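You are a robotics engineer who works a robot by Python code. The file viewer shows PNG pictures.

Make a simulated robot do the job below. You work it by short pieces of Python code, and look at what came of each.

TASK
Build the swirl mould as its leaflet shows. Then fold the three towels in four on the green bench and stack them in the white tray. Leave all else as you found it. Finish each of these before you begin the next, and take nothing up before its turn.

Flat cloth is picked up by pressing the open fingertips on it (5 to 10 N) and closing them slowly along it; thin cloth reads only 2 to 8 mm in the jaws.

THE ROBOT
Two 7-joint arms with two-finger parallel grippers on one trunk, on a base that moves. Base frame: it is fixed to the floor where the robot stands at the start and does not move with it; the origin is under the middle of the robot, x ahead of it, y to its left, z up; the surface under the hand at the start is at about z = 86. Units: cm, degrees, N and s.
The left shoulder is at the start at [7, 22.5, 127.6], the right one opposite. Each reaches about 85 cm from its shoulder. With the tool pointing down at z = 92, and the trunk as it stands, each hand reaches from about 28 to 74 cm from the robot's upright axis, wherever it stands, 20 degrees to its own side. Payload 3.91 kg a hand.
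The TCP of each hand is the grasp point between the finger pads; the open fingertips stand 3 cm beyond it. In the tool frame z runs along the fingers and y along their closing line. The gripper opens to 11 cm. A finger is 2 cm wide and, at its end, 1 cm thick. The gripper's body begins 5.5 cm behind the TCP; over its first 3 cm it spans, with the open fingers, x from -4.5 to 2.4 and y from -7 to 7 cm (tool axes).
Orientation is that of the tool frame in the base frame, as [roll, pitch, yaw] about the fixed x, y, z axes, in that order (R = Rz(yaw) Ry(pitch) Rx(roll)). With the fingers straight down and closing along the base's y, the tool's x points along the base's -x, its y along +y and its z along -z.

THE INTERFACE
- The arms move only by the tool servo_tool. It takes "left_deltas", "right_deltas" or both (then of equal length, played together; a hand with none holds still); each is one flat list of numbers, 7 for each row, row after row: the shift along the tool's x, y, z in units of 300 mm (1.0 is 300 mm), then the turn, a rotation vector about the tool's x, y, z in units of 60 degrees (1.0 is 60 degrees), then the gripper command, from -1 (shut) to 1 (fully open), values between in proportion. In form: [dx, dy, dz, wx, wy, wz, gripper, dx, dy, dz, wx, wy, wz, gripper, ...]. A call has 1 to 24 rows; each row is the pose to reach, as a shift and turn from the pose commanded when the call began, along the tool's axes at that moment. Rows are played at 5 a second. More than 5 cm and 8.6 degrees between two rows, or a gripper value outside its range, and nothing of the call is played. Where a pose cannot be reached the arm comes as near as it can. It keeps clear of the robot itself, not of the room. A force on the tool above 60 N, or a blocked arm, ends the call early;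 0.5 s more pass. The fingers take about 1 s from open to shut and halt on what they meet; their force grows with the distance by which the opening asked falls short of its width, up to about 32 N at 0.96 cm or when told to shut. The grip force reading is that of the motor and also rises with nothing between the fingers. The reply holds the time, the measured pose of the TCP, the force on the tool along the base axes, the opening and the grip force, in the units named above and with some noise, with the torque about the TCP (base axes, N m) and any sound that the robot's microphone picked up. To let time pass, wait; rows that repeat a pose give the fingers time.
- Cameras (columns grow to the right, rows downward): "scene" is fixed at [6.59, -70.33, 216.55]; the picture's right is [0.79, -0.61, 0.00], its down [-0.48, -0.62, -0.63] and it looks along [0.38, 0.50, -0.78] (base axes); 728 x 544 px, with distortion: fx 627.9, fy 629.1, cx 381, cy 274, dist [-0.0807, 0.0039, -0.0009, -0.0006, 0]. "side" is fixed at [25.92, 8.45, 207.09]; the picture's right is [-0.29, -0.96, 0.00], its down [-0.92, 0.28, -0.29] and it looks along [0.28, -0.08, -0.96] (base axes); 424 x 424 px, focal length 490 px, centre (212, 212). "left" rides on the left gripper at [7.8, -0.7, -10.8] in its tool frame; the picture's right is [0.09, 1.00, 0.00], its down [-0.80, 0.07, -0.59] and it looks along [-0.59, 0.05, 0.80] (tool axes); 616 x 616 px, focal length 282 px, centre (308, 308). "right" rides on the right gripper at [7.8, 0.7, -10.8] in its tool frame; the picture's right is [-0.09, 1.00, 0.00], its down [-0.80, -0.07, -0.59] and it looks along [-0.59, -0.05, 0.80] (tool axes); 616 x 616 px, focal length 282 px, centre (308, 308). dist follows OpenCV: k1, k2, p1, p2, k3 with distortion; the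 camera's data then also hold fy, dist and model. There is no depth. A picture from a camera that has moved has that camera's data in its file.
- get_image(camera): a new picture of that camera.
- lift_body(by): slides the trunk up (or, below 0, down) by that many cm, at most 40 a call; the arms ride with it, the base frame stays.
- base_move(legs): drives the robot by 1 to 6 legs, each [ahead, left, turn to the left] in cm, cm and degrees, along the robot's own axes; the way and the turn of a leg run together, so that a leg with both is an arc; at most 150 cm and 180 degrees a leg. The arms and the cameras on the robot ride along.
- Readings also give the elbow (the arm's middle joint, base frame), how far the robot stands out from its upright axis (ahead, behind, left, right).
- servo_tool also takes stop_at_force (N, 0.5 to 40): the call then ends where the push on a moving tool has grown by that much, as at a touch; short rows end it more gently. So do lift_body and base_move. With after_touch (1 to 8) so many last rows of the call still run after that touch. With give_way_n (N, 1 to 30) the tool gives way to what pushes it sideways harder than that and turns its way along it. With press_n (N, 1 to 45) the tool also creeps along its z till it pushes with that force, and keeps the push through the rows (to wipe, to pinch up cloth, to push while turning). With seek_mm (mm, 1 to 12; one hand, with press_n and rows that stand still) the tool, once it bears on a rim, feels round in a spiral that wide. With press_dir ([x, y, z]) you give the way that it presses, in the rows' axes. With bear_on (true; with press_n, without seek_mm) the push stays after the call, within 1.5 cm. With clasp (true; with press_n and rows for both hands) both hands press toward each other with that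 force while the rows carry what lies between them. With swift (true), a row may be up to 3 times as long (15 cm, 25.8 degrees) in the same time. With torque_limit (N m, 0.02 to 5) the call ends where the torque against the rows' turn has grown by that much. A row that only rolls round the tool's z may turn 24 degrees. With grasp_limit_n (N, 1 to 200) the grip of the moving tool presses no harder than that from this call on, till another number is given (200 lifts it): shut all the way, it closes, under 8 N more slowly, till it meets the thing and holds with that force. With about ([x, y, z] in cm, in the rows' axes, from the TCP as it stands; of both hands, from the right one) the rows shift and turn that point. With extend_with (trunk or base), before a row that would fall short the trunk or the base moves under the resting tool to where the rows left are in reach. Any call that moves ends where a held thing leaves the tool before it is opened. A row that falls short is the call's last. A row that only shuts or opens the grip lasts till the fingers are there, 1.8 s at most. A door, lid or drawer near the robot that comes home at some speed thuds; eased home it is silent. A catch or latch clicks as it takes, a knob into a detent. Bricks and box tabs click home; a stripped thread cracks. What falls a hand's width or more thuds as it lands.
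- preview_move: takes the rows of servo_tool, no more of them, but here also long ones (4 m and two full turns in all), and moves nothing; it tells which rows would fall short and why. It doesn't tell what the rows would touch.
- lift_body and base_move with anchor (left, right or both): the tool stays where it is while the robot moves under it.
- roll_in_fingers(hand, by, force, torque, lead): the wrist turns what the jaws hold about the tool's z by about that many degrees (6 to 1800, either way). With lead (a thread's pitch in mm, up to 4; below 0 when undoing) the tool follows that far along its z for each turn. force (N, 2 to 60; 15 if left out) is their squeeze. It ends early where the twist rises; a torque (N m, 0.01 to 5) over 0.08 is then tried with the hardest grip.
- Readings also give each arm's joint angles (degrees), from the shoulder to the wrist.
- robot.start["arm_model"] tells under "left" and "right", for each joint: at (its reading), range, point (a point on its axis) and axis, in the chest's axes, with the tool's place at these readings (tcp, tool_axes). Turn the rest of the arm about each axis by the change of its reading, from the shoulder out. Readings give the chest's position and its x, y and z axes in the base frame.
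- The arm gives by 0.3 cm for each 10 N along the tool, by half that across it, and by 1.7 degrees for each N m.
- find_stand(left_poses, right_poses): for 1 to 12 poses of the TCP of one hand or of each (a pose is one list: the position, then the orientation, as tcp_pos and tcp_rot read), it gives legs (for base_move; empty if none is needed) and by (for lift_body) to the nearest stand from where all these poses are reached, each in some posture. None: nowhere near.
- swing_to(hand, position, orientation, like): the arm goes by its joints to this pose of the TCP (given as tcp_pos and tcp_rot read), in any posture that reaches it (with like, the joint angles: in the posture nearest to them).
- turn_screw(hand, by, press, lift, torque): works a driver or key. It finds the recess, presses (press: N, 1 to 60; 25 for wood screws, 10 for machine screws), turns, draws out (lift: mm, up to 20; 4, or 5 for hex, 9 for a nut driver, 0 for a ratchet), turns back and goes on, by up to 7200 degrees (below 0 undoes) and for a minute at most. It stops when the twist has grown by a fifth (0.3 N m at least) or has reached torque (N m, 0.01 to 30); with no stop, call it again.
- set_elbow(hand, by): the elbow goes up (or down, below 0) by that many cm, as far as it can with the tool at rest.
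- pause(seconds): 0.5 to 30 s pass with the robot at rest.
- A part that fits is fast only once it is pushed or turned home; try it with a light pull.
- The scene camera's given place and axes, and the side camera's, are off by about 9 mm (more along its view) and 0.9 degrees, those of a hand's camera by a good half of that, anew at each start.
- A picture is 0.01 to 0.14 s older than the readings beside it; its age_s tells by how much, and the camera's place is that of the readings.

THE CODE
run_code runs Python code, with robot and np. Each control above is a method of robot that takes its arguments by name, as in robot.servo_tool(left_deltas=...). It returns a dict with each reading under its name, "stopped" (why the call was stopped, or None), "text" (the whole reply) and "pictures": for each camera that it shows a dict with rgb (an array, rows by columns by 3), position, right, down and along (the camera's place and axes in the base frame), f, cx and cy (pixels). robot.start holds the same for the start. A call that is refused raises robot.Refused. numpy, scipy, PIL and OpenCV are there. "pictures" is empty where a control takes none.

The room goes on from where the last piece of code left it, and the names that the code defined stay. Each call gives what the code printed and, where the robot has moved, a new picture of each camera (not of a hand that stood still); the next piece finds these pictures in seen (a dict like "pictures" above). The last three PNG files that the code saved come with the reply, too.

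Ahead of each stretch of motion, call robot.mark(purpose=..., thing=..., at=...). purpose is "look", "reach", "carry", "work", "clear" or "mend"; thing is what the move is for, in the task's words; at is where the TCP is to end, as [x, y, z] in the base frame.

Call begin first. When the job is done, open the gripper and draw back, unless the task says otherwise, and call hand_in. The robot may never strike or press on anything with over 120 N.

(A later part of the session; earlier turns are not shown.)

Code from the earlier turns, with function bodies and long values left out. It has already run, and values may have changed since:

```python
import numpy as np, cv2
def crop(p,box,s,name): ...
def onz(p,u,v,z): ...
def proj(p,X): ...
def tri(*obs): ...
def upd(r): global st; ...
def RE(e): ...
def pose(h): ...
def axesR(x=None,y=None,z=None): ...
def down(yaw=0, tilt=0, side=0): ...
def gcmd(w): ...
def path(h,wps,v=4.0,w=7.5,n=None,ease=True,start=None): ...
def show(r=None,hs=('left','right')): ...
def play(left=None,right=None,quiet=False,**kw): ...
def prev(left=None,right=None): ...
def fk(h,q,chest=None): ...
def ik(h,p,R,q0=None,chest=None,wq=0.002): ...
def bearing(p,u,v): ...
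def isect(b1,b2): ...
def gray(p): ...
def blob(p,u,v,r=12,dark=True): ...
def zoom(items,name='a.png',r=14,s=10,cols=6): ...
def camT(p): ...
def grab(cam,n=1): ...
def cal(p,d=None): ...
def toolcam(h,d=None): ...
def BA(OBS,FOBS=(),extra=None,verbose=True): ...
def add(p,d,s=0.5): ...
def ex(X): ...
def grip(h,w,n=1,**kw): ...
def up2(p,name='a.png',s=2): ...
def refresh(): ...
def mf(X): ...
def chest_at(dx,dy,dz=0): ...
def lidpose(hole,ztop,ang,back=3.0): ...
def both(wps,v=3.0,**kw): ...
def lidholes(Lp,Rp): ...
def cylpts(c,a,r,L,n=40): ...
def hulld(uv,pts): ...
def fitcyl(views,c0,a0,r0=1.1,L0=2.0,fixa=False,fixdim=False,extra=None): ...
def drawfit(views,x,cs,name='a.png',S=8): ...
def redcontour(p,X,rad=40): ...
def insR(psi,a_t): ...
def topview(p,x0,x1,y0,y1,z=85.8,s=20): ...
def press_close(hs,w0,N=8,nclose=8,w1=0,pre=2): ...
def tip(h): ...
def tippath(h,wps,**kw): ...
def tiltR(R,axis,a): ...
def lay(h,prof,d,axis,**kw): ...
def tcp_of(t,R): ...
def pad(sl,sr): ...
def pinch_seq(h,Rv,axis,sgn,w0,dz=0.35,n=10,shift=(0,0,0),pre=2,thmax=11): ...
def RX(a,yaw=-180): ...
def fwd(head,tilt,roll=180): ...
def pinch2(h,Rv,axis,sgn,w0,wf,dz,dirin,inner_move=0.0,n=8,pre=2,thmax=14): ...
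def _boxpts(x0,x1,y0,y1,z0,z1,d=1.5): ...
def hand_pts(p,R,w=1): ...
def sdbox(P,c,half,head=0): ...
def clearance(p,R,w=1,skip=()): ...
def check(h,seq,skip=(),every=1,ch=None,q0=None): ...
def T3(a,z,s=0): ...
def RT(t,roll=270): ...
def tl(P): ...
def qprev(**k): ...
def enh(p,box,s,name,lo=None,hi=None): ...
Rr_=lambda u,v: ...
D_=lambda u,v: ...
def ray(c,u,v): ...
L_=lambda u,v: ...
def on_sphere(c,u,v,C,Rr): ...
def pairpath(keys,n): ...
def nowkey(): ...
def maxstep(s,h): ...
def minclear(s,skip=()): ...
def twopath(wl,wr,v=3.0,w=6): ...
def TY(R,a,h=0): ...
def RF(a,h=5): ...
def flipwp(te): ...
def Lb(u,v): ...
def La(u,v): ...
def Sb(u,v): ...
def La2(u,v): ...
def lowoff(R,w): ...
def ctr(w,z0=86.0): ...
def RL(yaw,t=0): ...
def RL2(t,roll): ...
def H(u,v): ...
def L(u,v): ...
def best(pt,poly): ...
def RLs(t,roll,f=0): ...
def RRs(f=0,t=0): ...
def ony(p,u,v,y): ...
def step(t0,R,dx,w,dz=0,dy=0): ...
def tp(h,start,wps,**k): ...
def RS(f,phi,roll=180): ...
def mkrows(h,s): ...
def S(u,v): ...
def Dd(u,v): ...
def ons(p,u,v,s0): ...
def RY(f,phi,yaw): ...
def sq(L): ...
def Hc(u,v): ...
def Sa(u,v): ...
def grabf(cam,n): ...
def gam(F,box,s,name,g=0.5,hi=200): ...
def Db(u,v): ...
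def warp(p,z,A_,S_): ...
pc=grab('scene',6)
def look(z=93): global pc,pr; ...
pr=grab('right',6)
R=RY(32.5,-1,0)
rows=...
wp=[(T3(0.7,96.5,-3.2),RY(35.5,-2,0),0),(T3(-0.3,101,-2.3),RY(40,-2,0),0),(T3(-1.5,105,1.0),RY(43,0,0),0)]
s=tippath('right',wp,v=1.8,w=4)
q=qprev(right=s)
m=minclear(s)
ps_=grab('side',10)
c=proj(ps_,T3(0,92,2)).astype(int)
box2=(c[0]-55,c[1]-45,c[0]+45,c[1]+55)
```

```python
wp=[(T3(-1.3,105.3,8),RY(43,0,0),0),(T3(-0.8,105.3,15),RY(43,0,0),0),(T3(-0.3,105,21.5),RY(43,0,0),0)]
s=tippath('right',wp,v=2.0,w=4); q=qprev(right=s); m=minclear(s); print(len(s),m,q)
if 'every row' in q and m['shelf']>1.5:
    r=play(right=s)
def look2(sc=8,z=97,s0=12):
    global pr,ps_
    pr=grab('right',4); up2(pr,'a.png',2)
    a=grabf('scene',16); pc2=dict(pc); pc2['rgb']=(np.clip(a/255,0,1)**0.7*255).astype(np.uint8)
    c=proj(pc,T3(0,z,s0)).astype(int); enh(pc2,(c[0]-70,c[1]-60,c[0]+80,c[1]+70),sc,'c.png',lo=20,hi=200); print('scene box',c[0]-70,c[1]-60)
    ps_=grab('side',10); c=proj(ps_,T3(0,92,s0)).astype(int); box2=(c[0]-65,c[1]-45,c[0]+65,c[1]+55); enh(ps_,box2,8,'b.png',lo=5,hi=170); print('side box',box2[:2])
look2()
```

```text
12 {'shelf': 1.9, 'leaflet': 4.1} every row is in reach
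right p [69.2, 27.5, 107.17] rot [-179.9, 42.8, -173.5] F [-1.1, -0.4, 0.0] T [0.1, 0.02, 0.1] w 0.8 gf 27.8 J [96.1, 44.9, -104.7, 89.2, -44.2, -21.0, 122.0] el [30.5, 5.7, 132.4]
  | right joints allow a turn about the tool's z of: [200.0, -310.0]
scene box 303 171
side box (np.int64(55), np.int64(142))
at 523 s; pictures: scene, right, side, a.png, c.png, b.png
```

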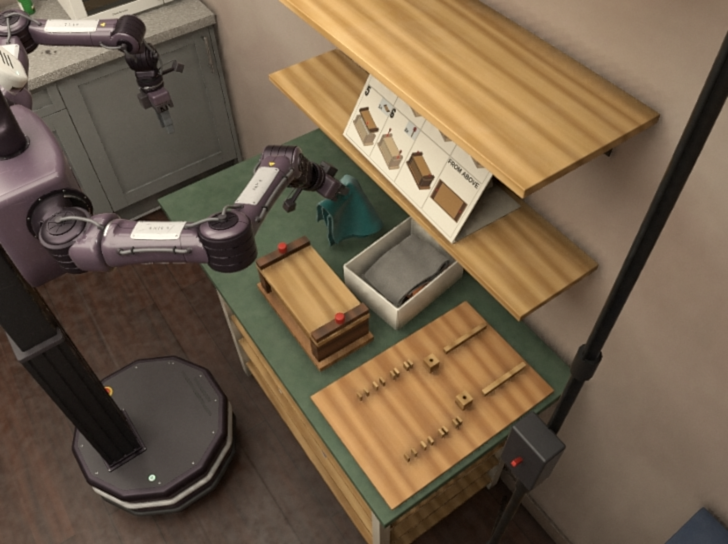

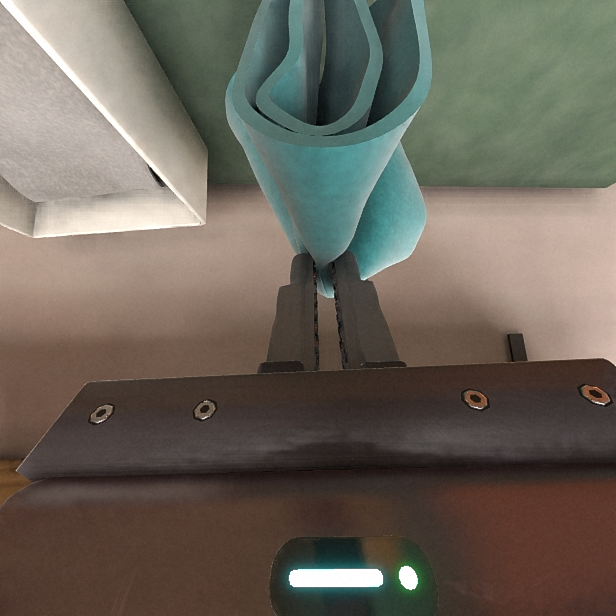

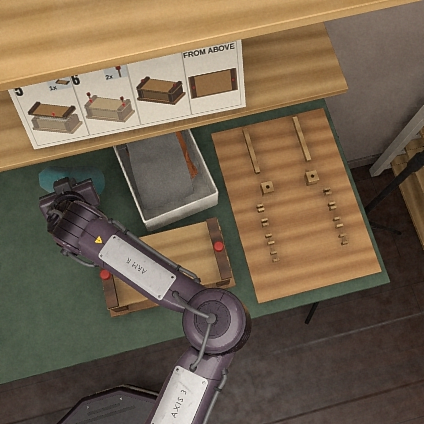

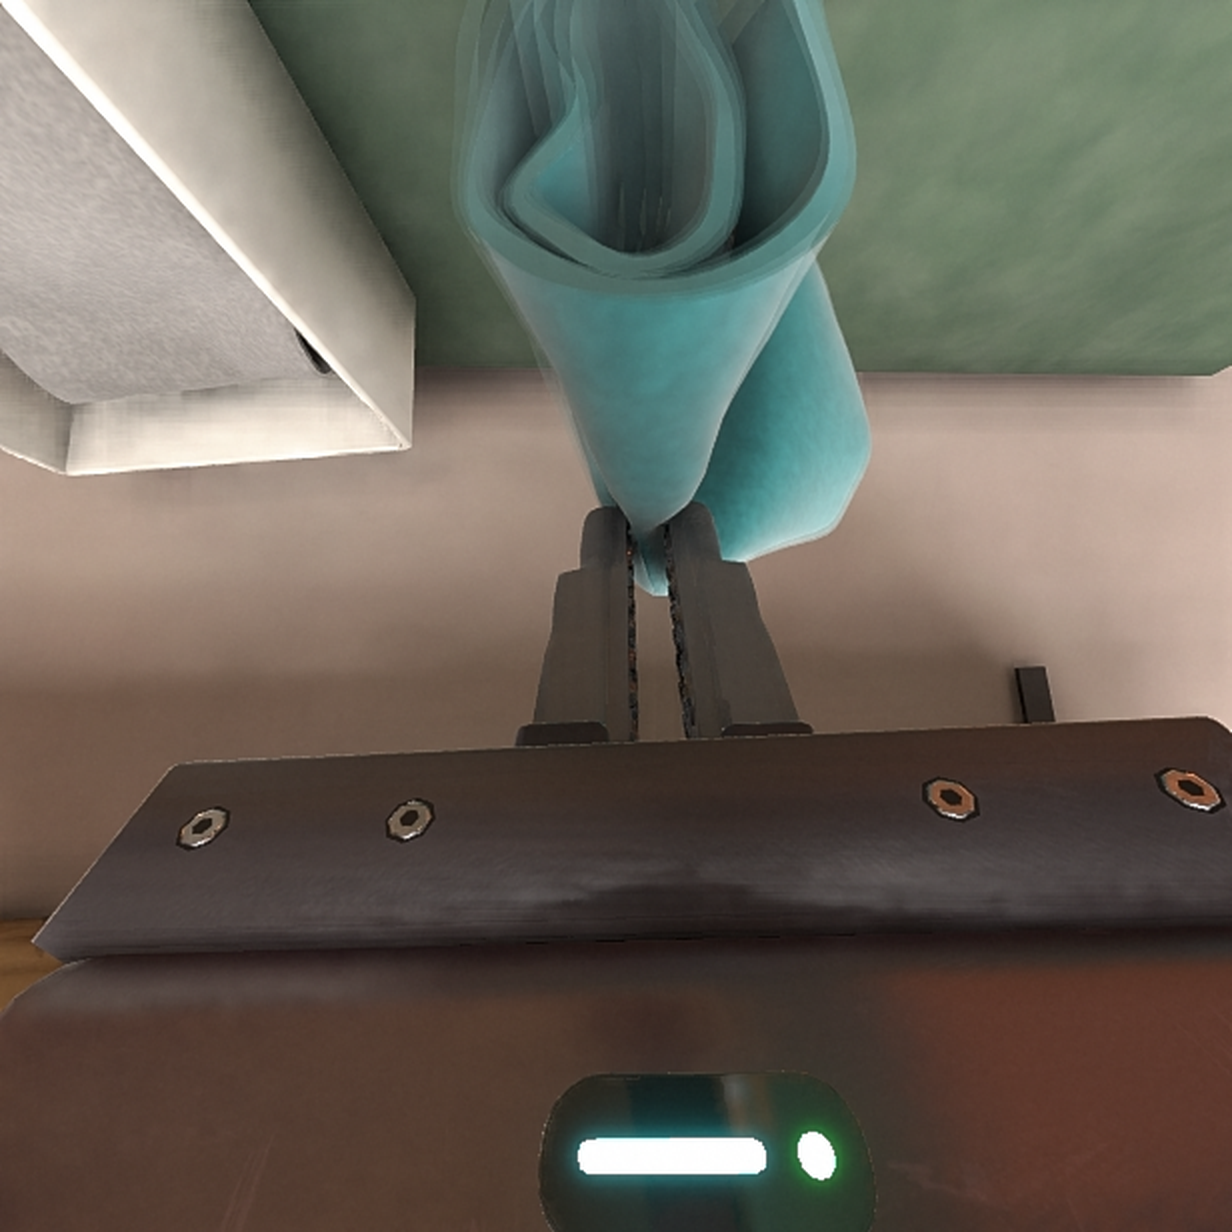

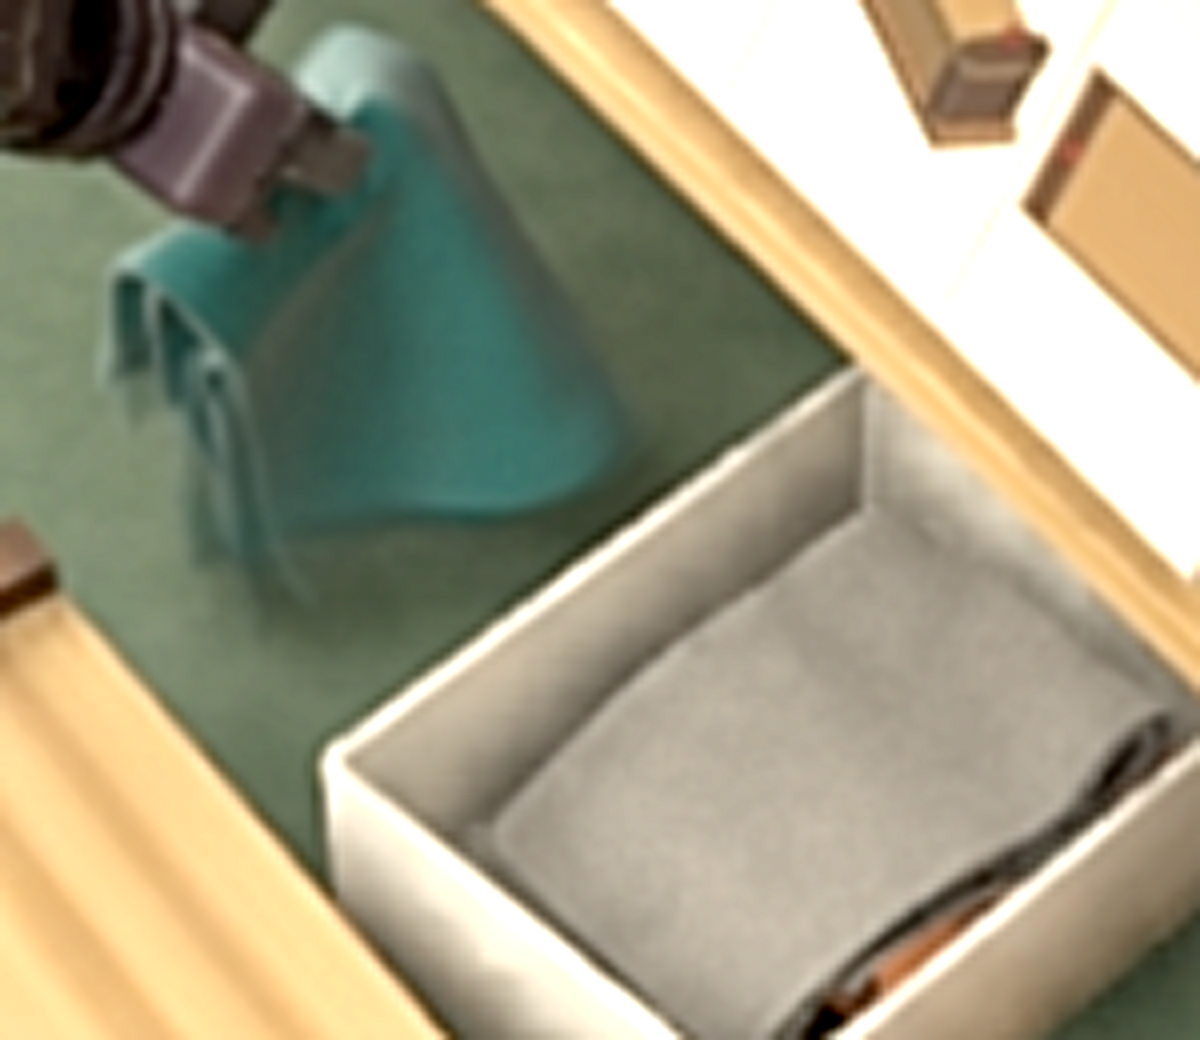

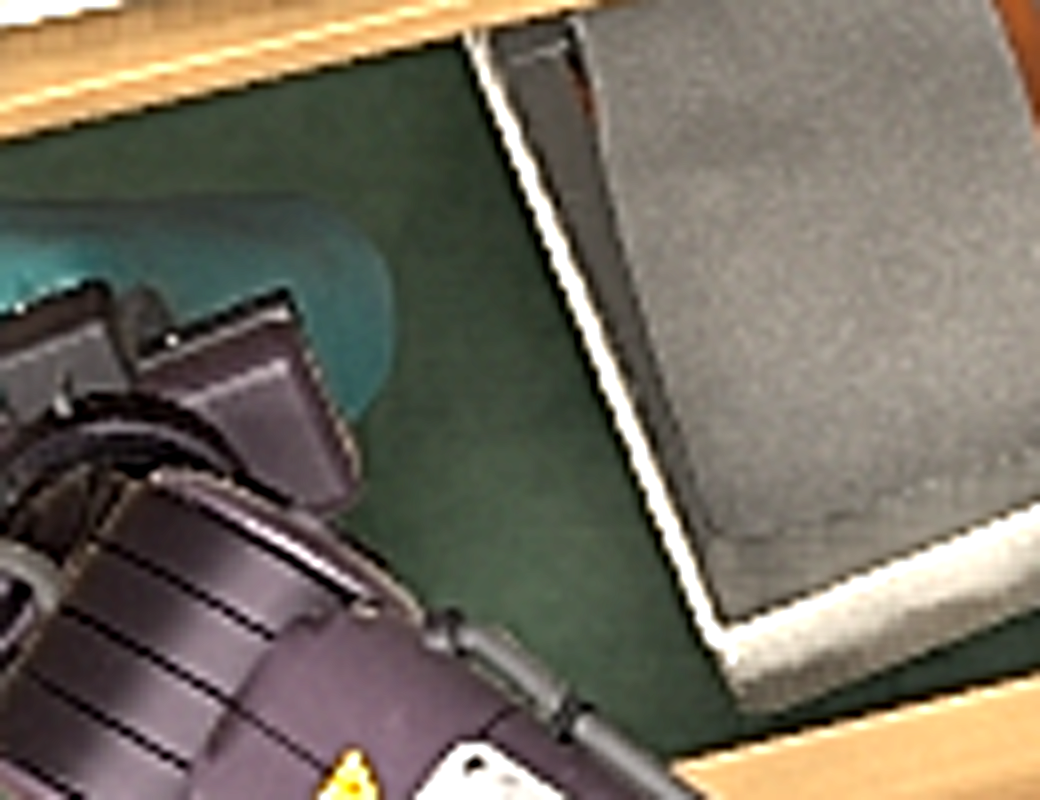

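```python
look2(sc=8,z=99,s0=20)
print(tl(tip('right')))
```

```text
scene box 282 150
side box (np.int64(25), np.int64(154))
[ -0.2  21.6 105. ]
at 525 s; pictures: a.png, c.png, b.png
```

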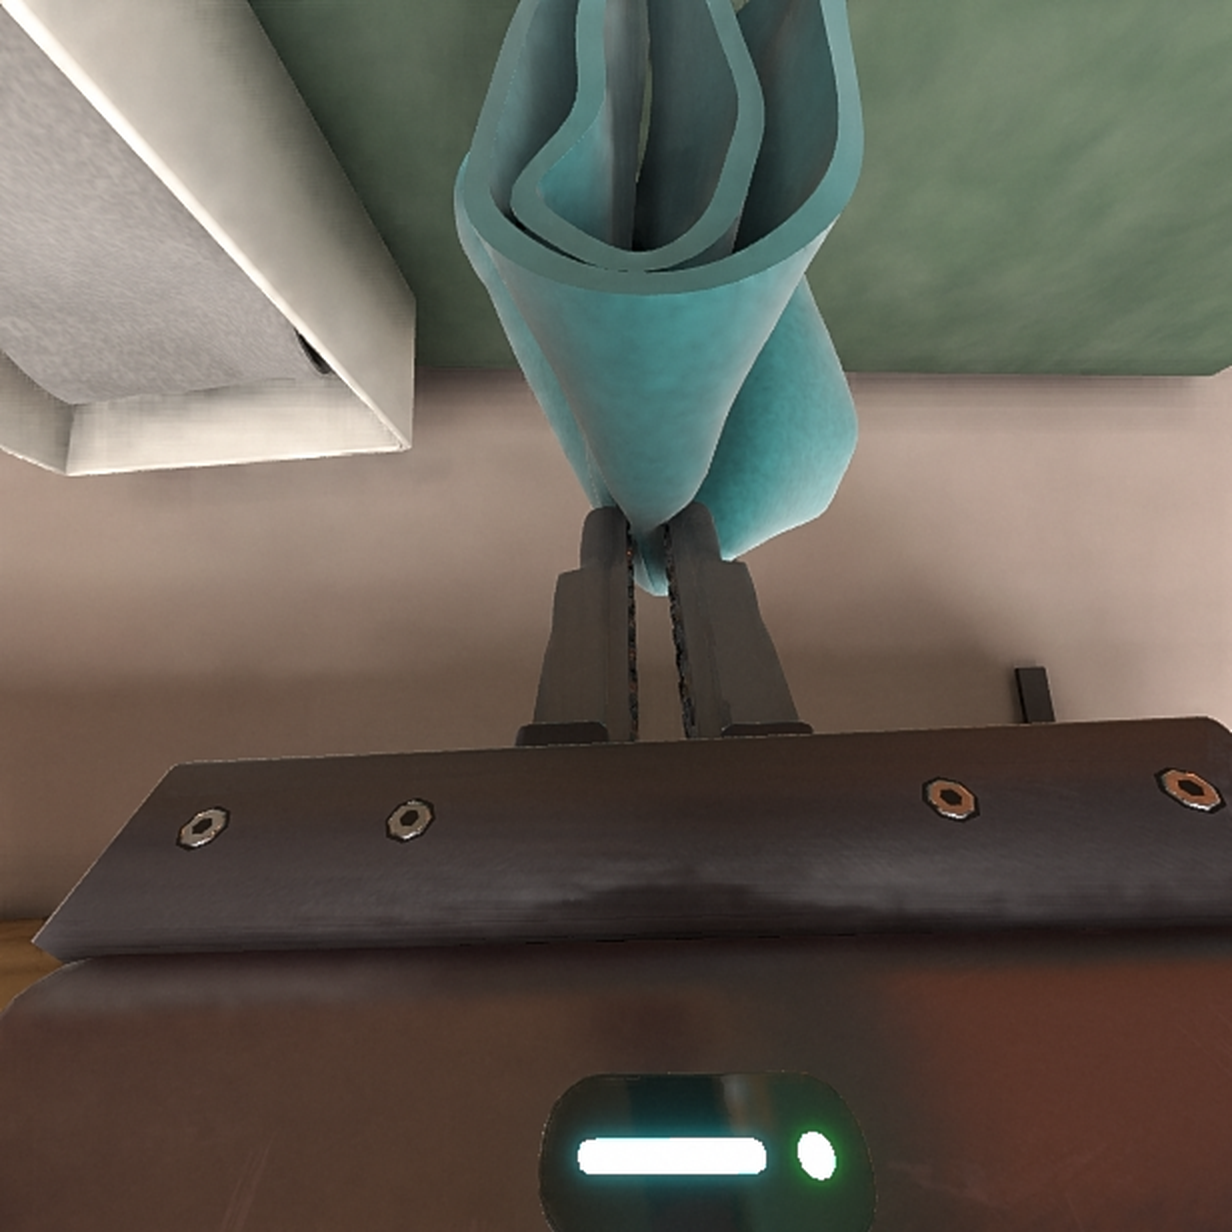

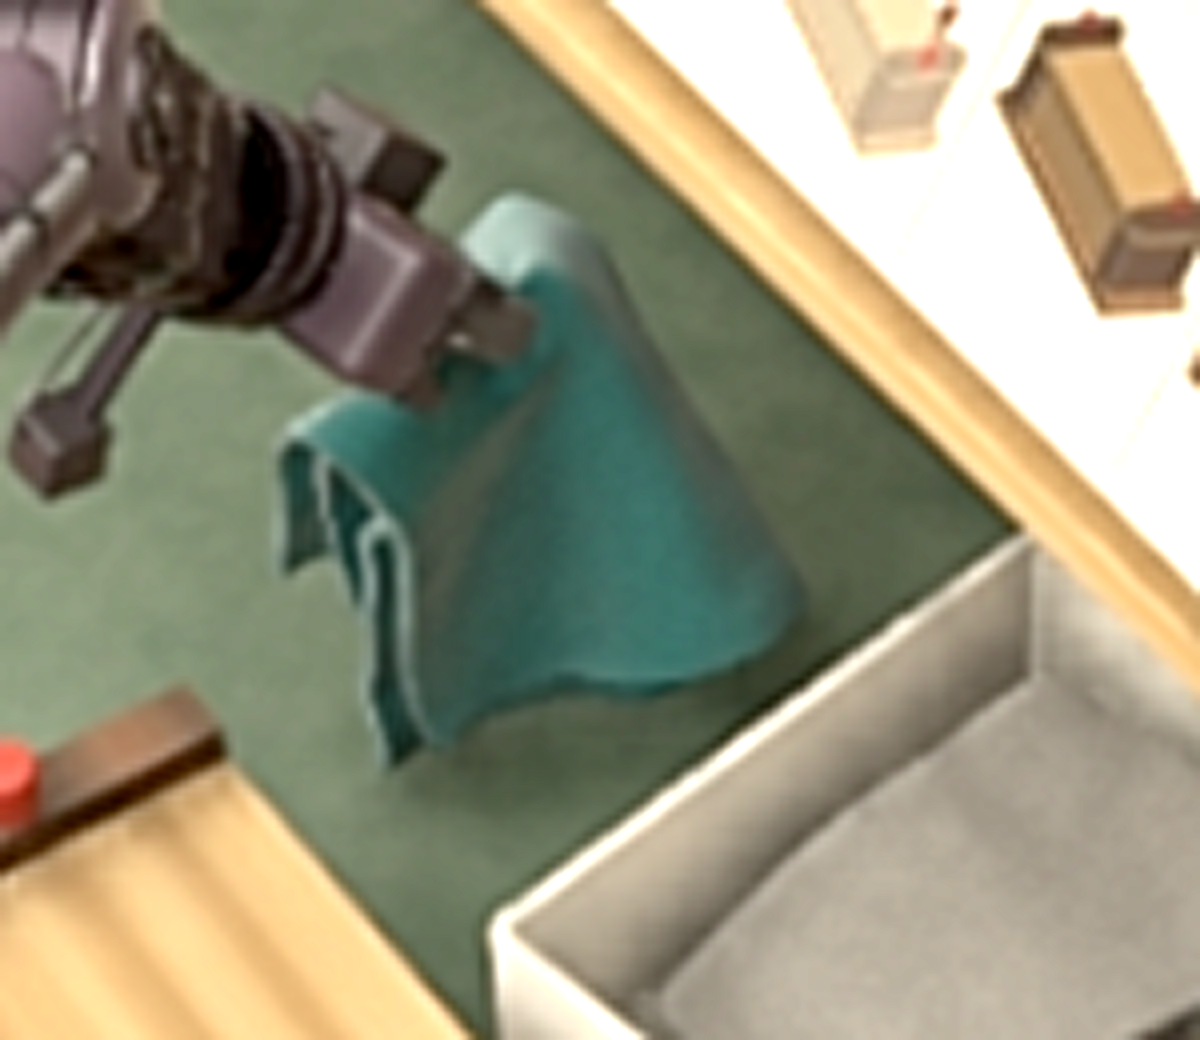

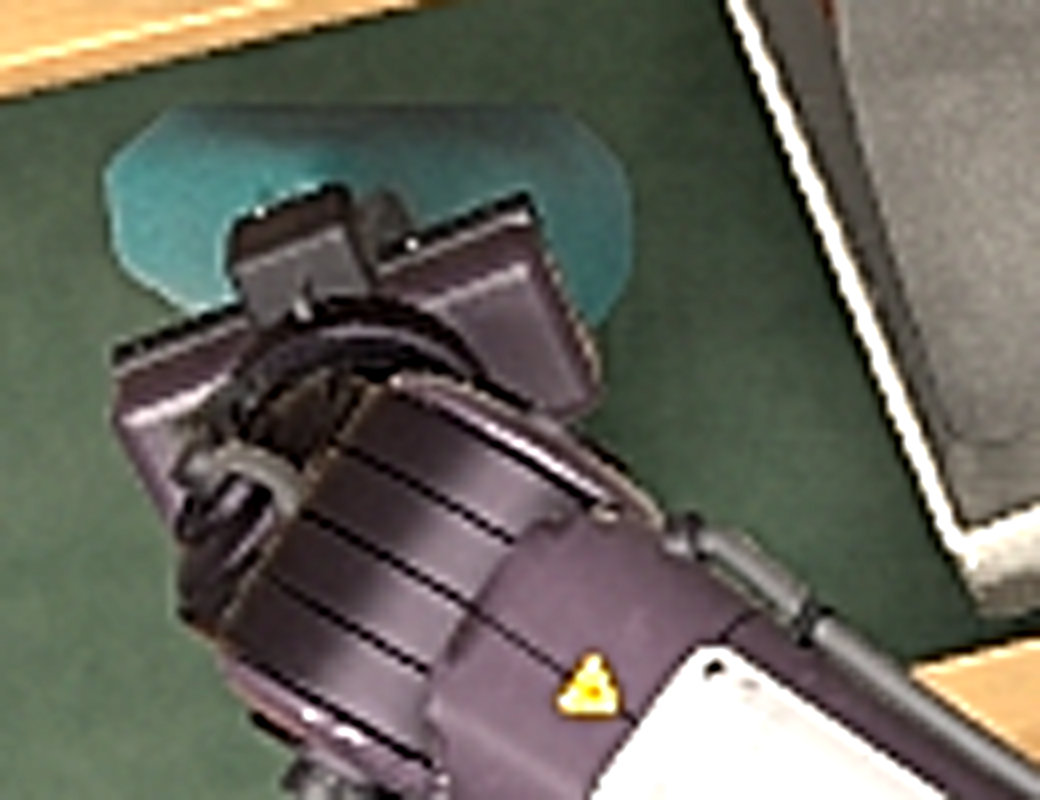

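```python
robot.mark(purpose='mend',thing='teal towel',at=[float(x) for x in tcp_of(T3(0.7,99.5,1.0),RY(38.5,-4,0)).round(1)])
wp=[(T3(1.1,102.6,15),RY(43.5,0,0),0),(T3(0.9,102,10),RY(42.5,0,0),0),(T3(0.7,100.8,5.5),RY(40.5,-2,0),0),(T3(0.7,99.5,1.0),RY(38.5,-4,0),0)]
s=tippath('right',wp,v=1.6,w=4); q=qprev(right=s); m=minclear(s); print(len(s),m,q)
if 'every row' in q and m['shelf']>1.5:
    r=play(right=s)
look2(sc=8,z=96,s0=5)
```

```text
15 {'shelf': 2.1, 'leaflet': 4.2, 'mould': 4.4} every row is in reach
right p [72.69, 7.3, 101.86] rot [-174.7, 38.8, -170.1] F [-2.0, -1.0, 0.7] T [0.15, 0.1, 0.13] w 0.78 gf 27.9 J [91.2, 51.3, -109.6, 64.4, -35.1, -1.0, 98.5] el [28.21, 3.3, 130.4]
  | right joints allow a turn about the tool's z of: [350.0, -290.0]
scene box 322 188
side box (np.int64(81), np.int64(132))
at 529 s; pictures: scene, right, side, a.png, c.png, b.png
```

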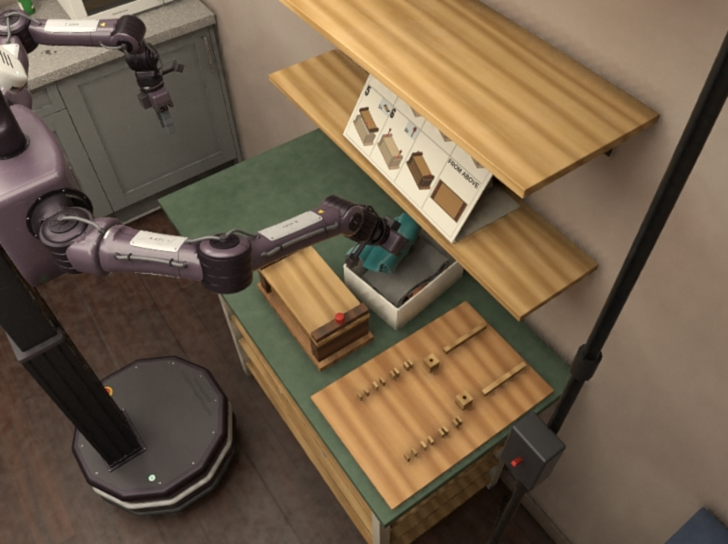

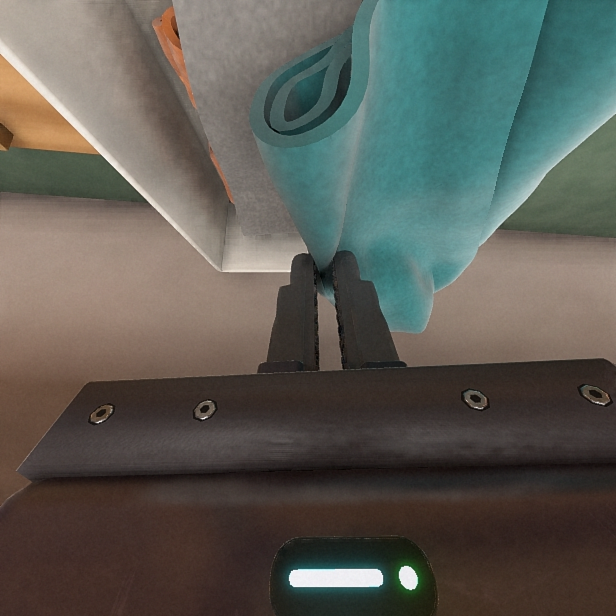

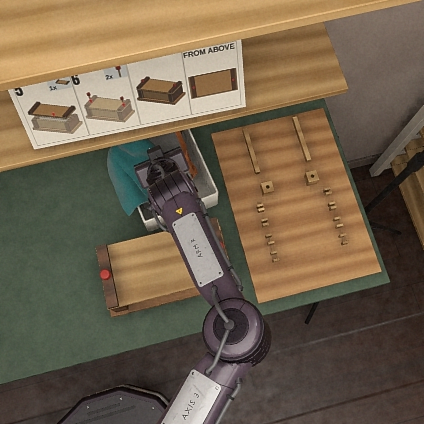

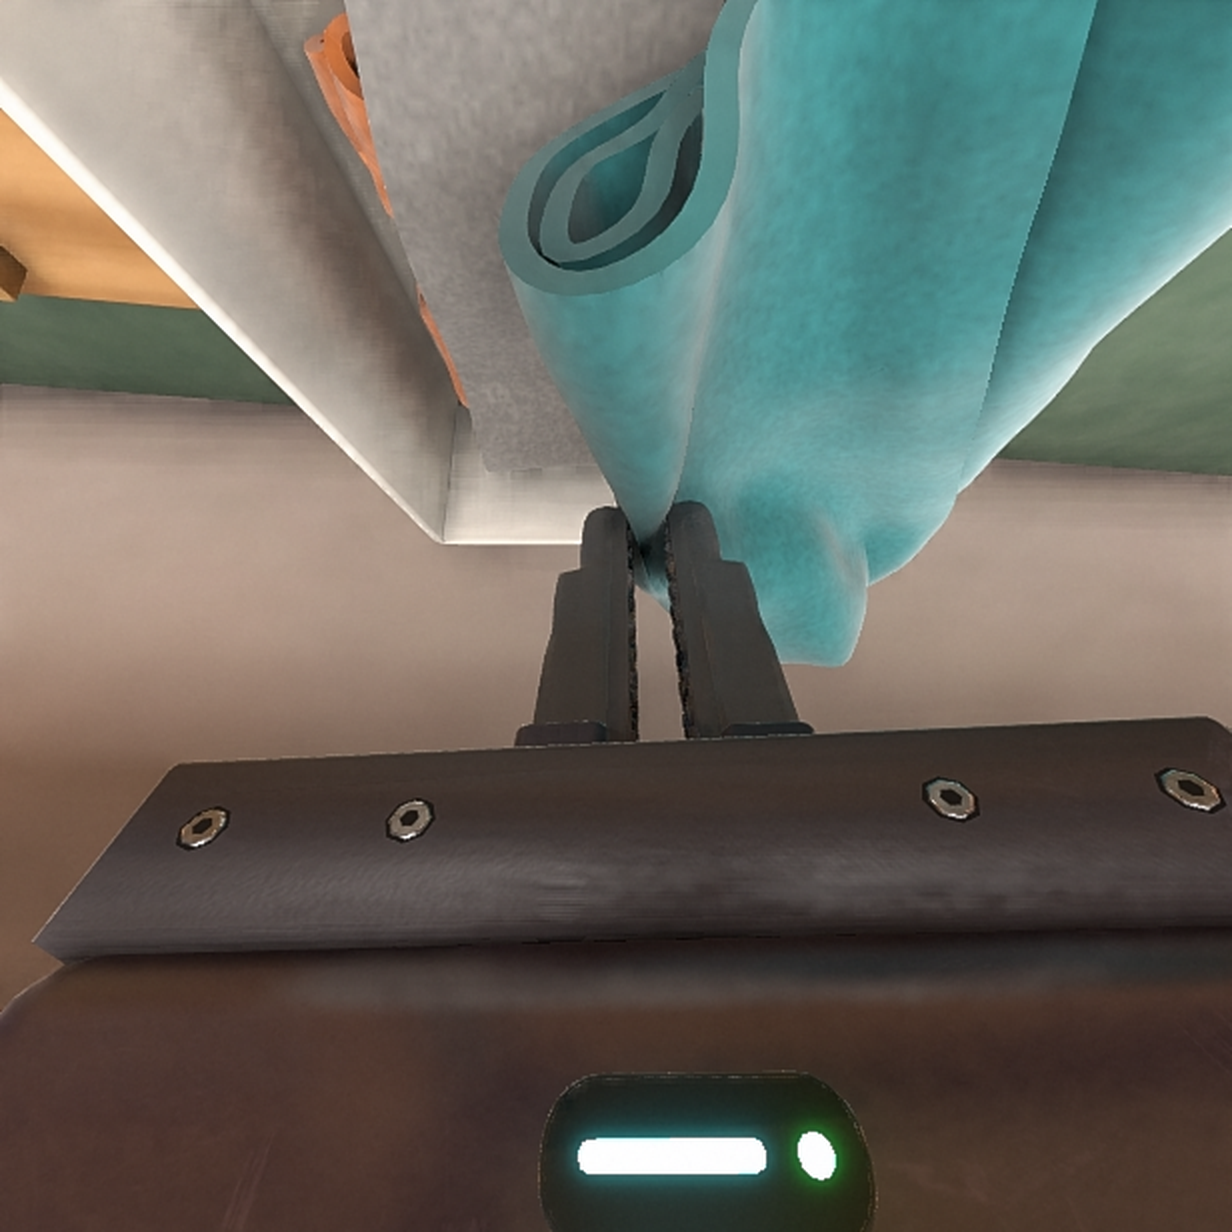

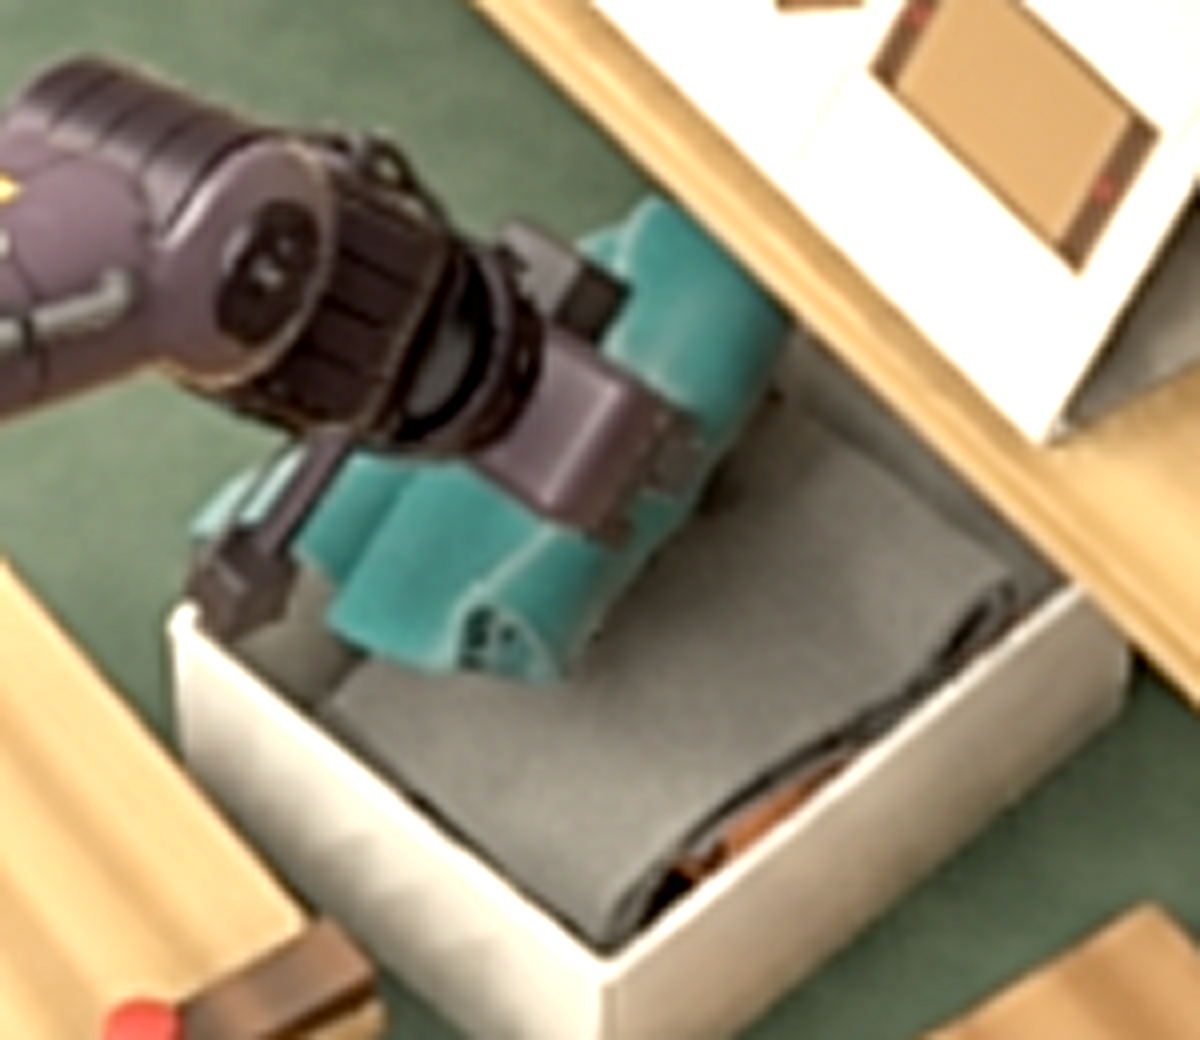

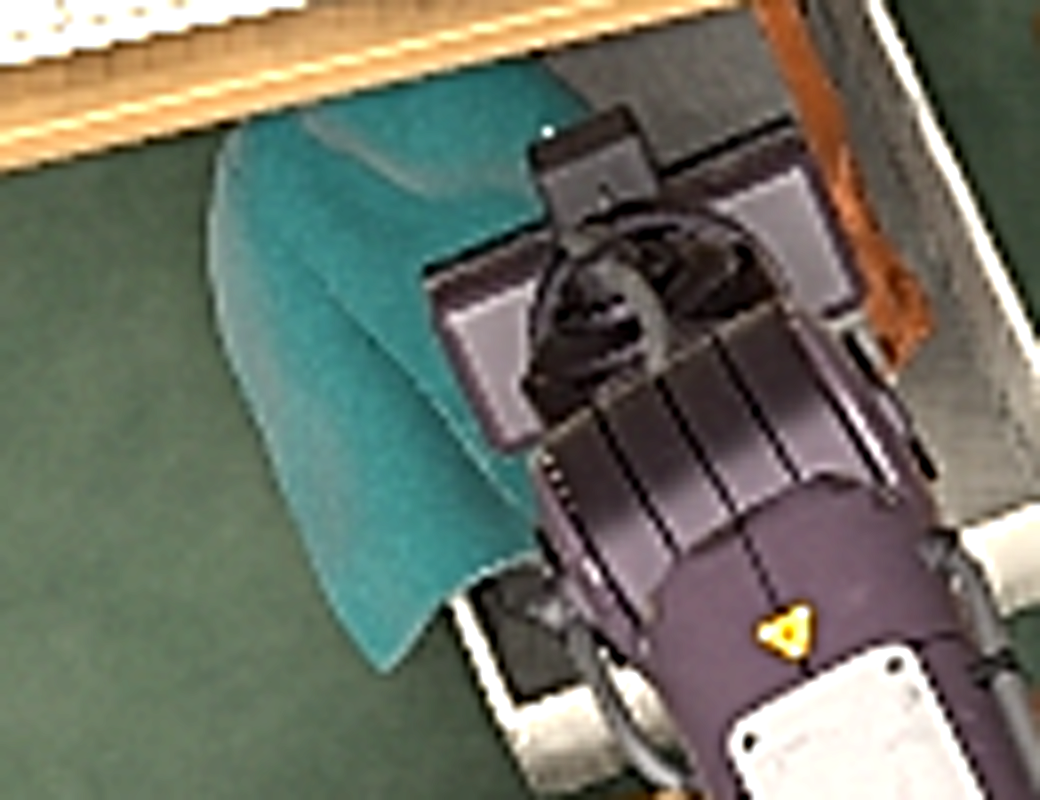

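```python
wp=[(T3(0.7,99.3,-1.8),RY(38.5,-6,-4),0),(T3(0.7,99.0,-4.6),RY(38.5,-7,-8),0)]
s=tippath('right',wp,v=1.2,w=3); q=qprev(right=s); m=minclear(s); print(len(s),m,q)
if 'every row' in q and m['shelf']>1.4:
    r=play(right=s)
look2(sc=8,z=96,s0=2)
```

```text
7 {'shelf': 1.8, 'leaflet': 3.8, 'mould': 3.9, 'trayR': 4.6} every row is in reach
right p [73.22, 2.13, 101.27] rot [-171.3, 38.3, -176.2] F [-2.3, -0.9, 0.6] T [0.16, 0.05, 0.23] w 0.78 gf 27.6 J [90.7, 49.5, -111.2, 57.5, -35.7, -3.0, 101.3] el [28.8, 3.9, 130.2]
  | right joints allow a turn about the tool's z of: [340.0, -290.0]
scene box 331 195
side box (np.int64(93), np.int64(127))
at 531 s; pictures: scene, right, side, a.png, c.png, b.png
```

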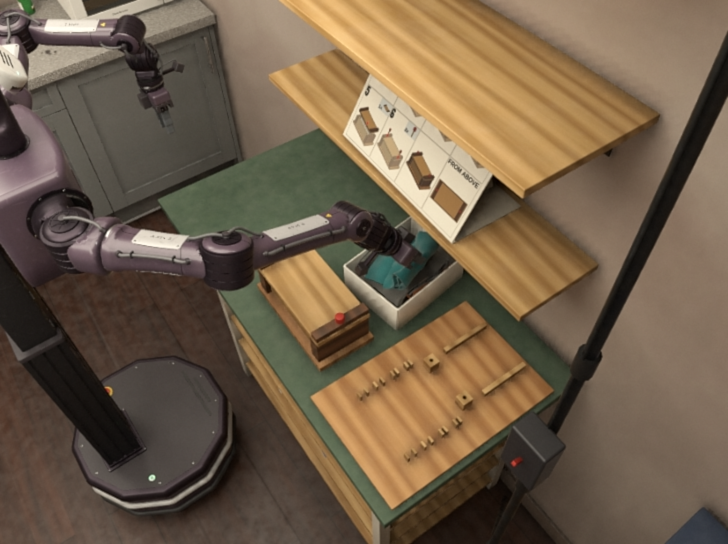

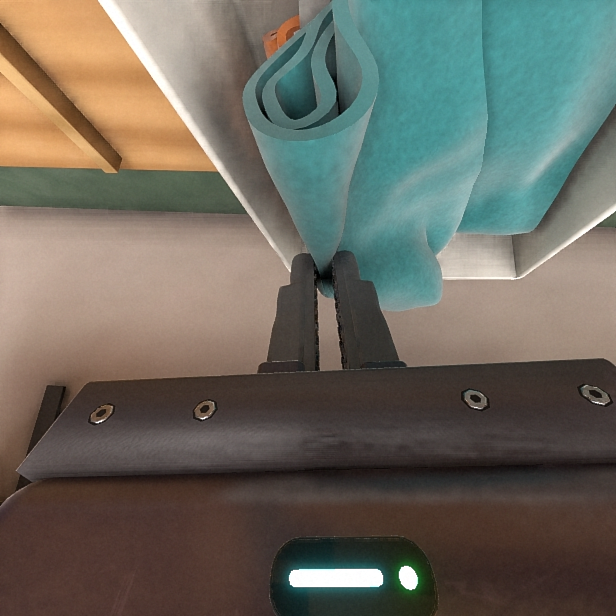

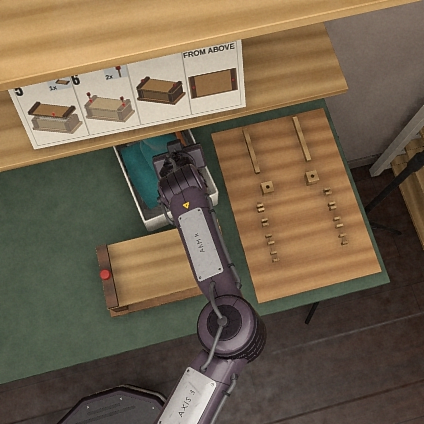

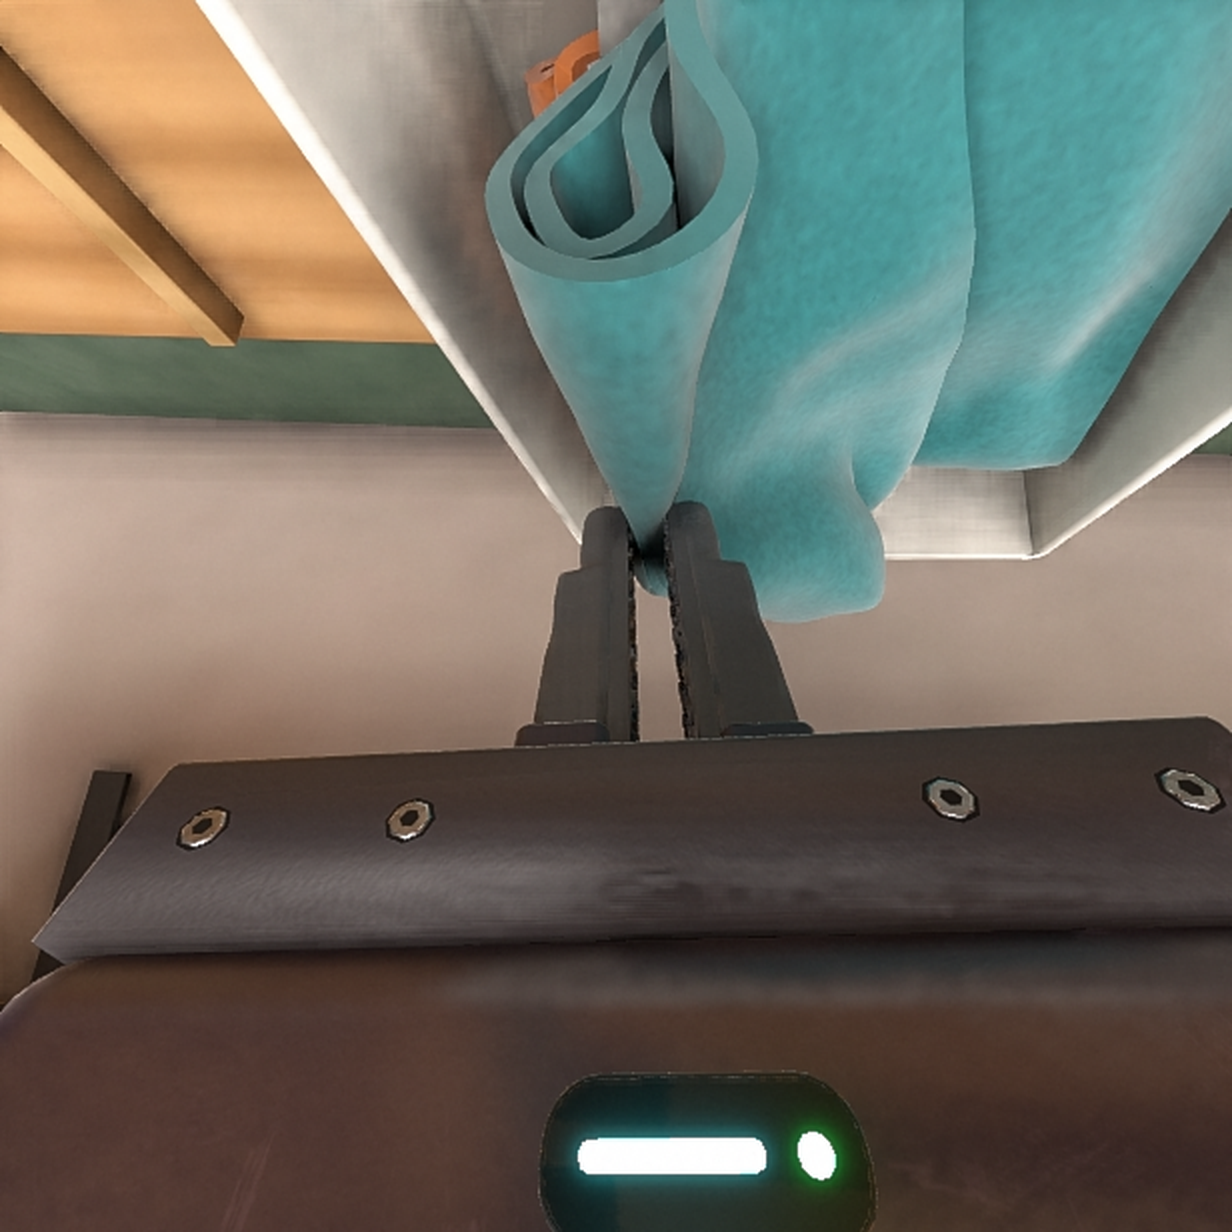

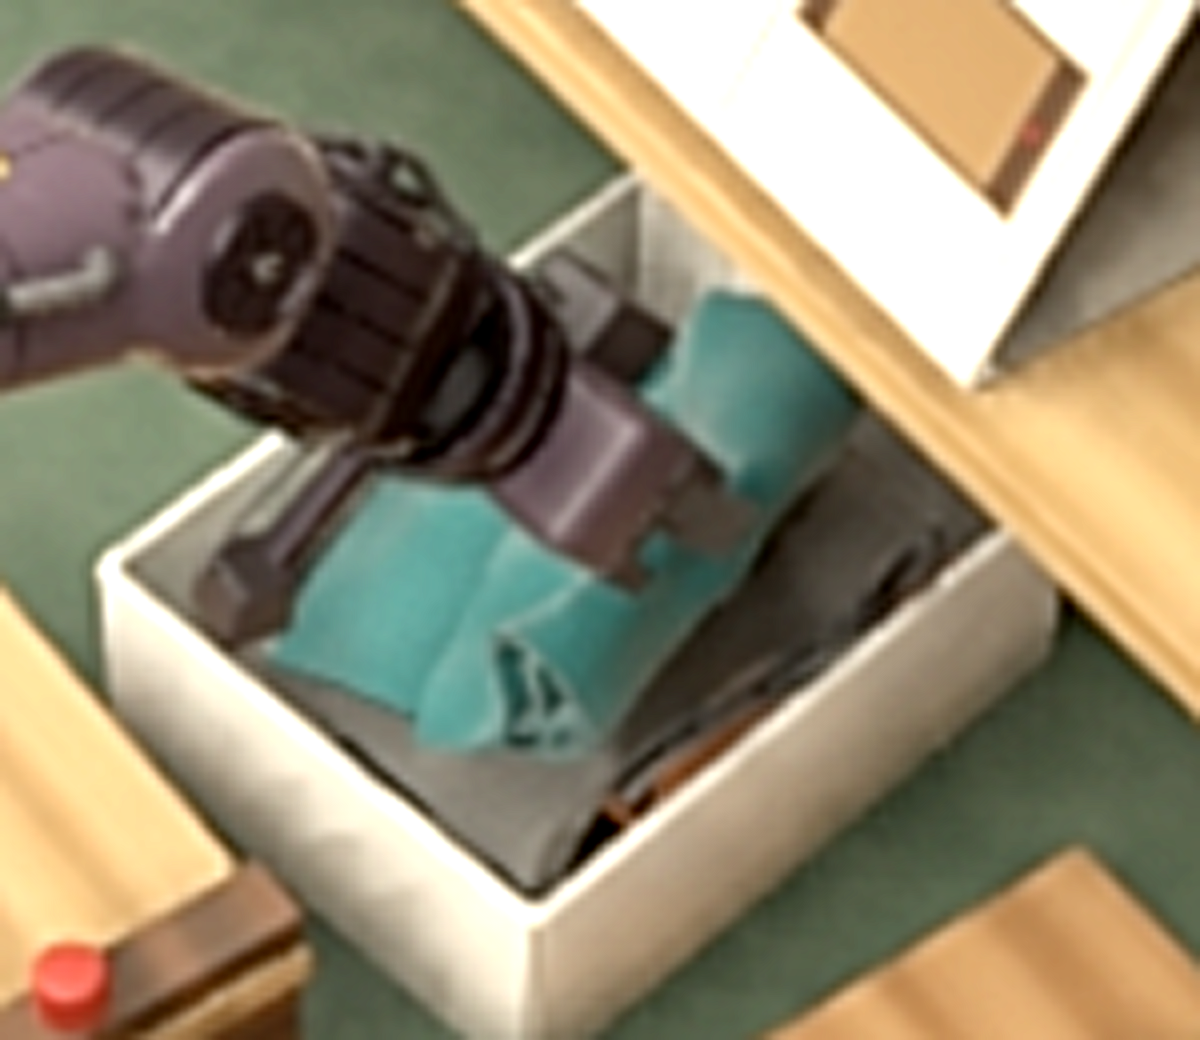

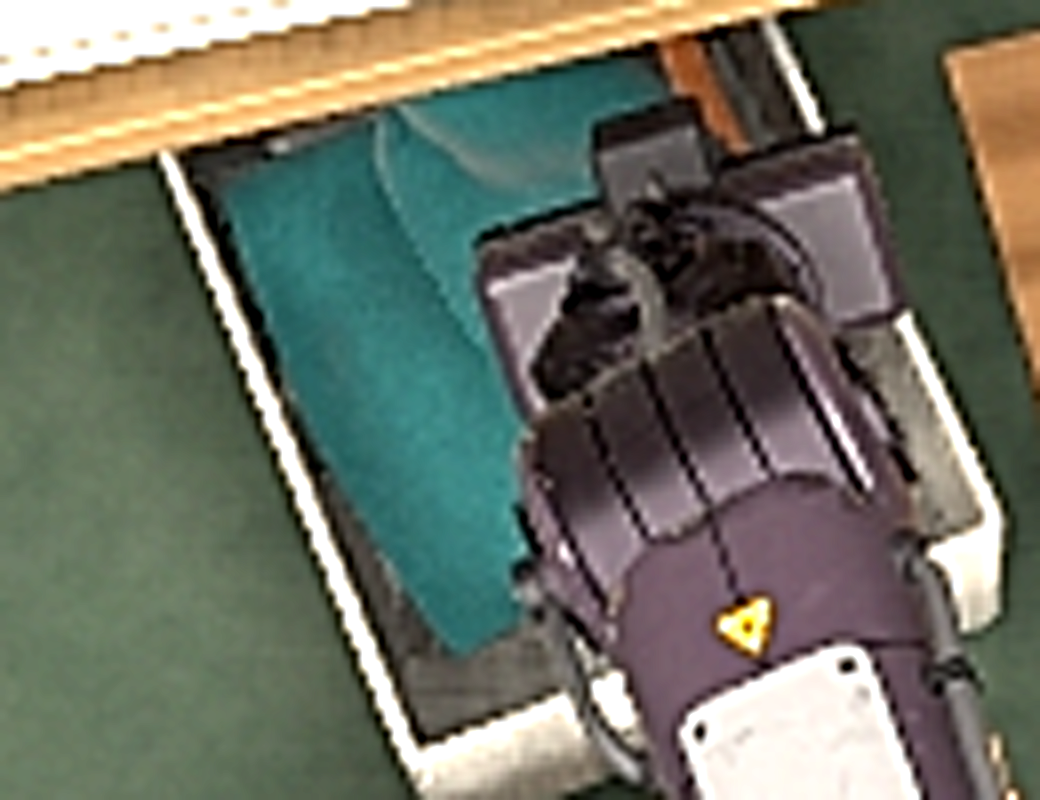

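```python
pcc=cal(pc); psc=cal(ps_); prc=cal(pr)
def S(u,v): return (psc,93+u/8-.5,127+v/8-.5)
def C(u,v): return (pcc,331+u/8-.5,195+v/8-.5)
def H(u,v): return (prc,u/2-.25,v/2-.25)
X,e=tri(S(457,655),C(270,660)); print('low near',tl(X),e)
X,e=tri(S(225,190),H(1070,462)); print('low far',tl(X),e)
for z in (92.5,93.5): print(z,'top edge',[tl(onz(*S(u,v),z)) for u,v in [(380,130),(400,230),(440,300),(490,370)]],'hand',[tl(onz(*H(u,v),z)) for u,v in [(965,0),(972,250),(950,380),(915,460)]],'near corner',tl(onz(*C(420,745),z)))
X,e=tri(C(715,295),H(880,600)); print('hood',tl(X),e)
X,e=tri(C(500,635),H(700,262)); print('near ridge',tl(X),e)
```

```text
low near [-7.3  7.1 88.4] [0.17, 0.17]
low far [ 8.3  8.6 93. ] [0.3, 0.3]
92.5 top edge [array([ 8.8,  3.1, 92.5]), array([ 5.3,  3.7, 92.5]), array([ 2.6,  3.4, 92.5]), array([-0.2,  2.8, 92.5])] hand [array([-5.5,  0.9, 92.5]), array([-0.8,  2.6, 92.5]), array([ 3.8,  3.6, 92.5]), array([ 8.4,  3.9, 92.5])] near corner [-8.7 -1.  92.5]
93.5 top edge [array([ 8.3,  3.1, 93.5]), array([ 4.9,  3.8, 93.5]), array([ 2.2,  3.5, 93.5]), array([-0.6,  2.9, 93.5])] hand [array([-6.1,  0.6, 93.5]), array([-1.8,  2.2, 93.5]), array([ 2.4,  3.1, 93.5]), array([ 6.6,  3.4, 93.5])] near corner [-9.2 -1.5 93.5]
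hood [ 7.7  2.3 98.2] [0.05, 0.05]
near ridge [-7.1 -2.9 98.5] [0.12, 0.12]
at 531 s; pictures: none, as the robot has not moved
```

```python
wp=[(T3(0.7,96.4,-4.4),RY(35.5,-4,-8),0),(T3(0.7,94.9,-3.2),RY(33.5,-1,-8),0)]
s=tippath('right',wp,v=1.0,w=3); q=qprev(right=s); m=minclear(s); print(len(s),m,q)
if 'every row' in q and m['shelf']>1.4:
    r=play(right=s)
look2(sc=8,z=96,s0=2)
```

```text
7 {'shelf': 1.9, 'leaflet': 4.0, 'mould': 1.8, 'trayN': 4.9, 'trayR': 3.3} every row is in reach
right p [73.26, 3.23, 97.47] rot [-178.7, 33.2, 179.2] F [-1.2, -2.0, 2.2] T [0.26, -0.11, 0.18] w 0.78 gf 27.2 J [85.6, 43.5, -109.2, 46.7, -38.0, 5.9, 102.1] el [30.9, 6.2, 128.2]
  | right joints allow a turn about the tool's z of: [330.0, -300.0]
scene box 331 195
side box (np.int64(93), np.int64(127))
at 532 s; pictures: scene, right, side, a.png, c.png, b.png
```

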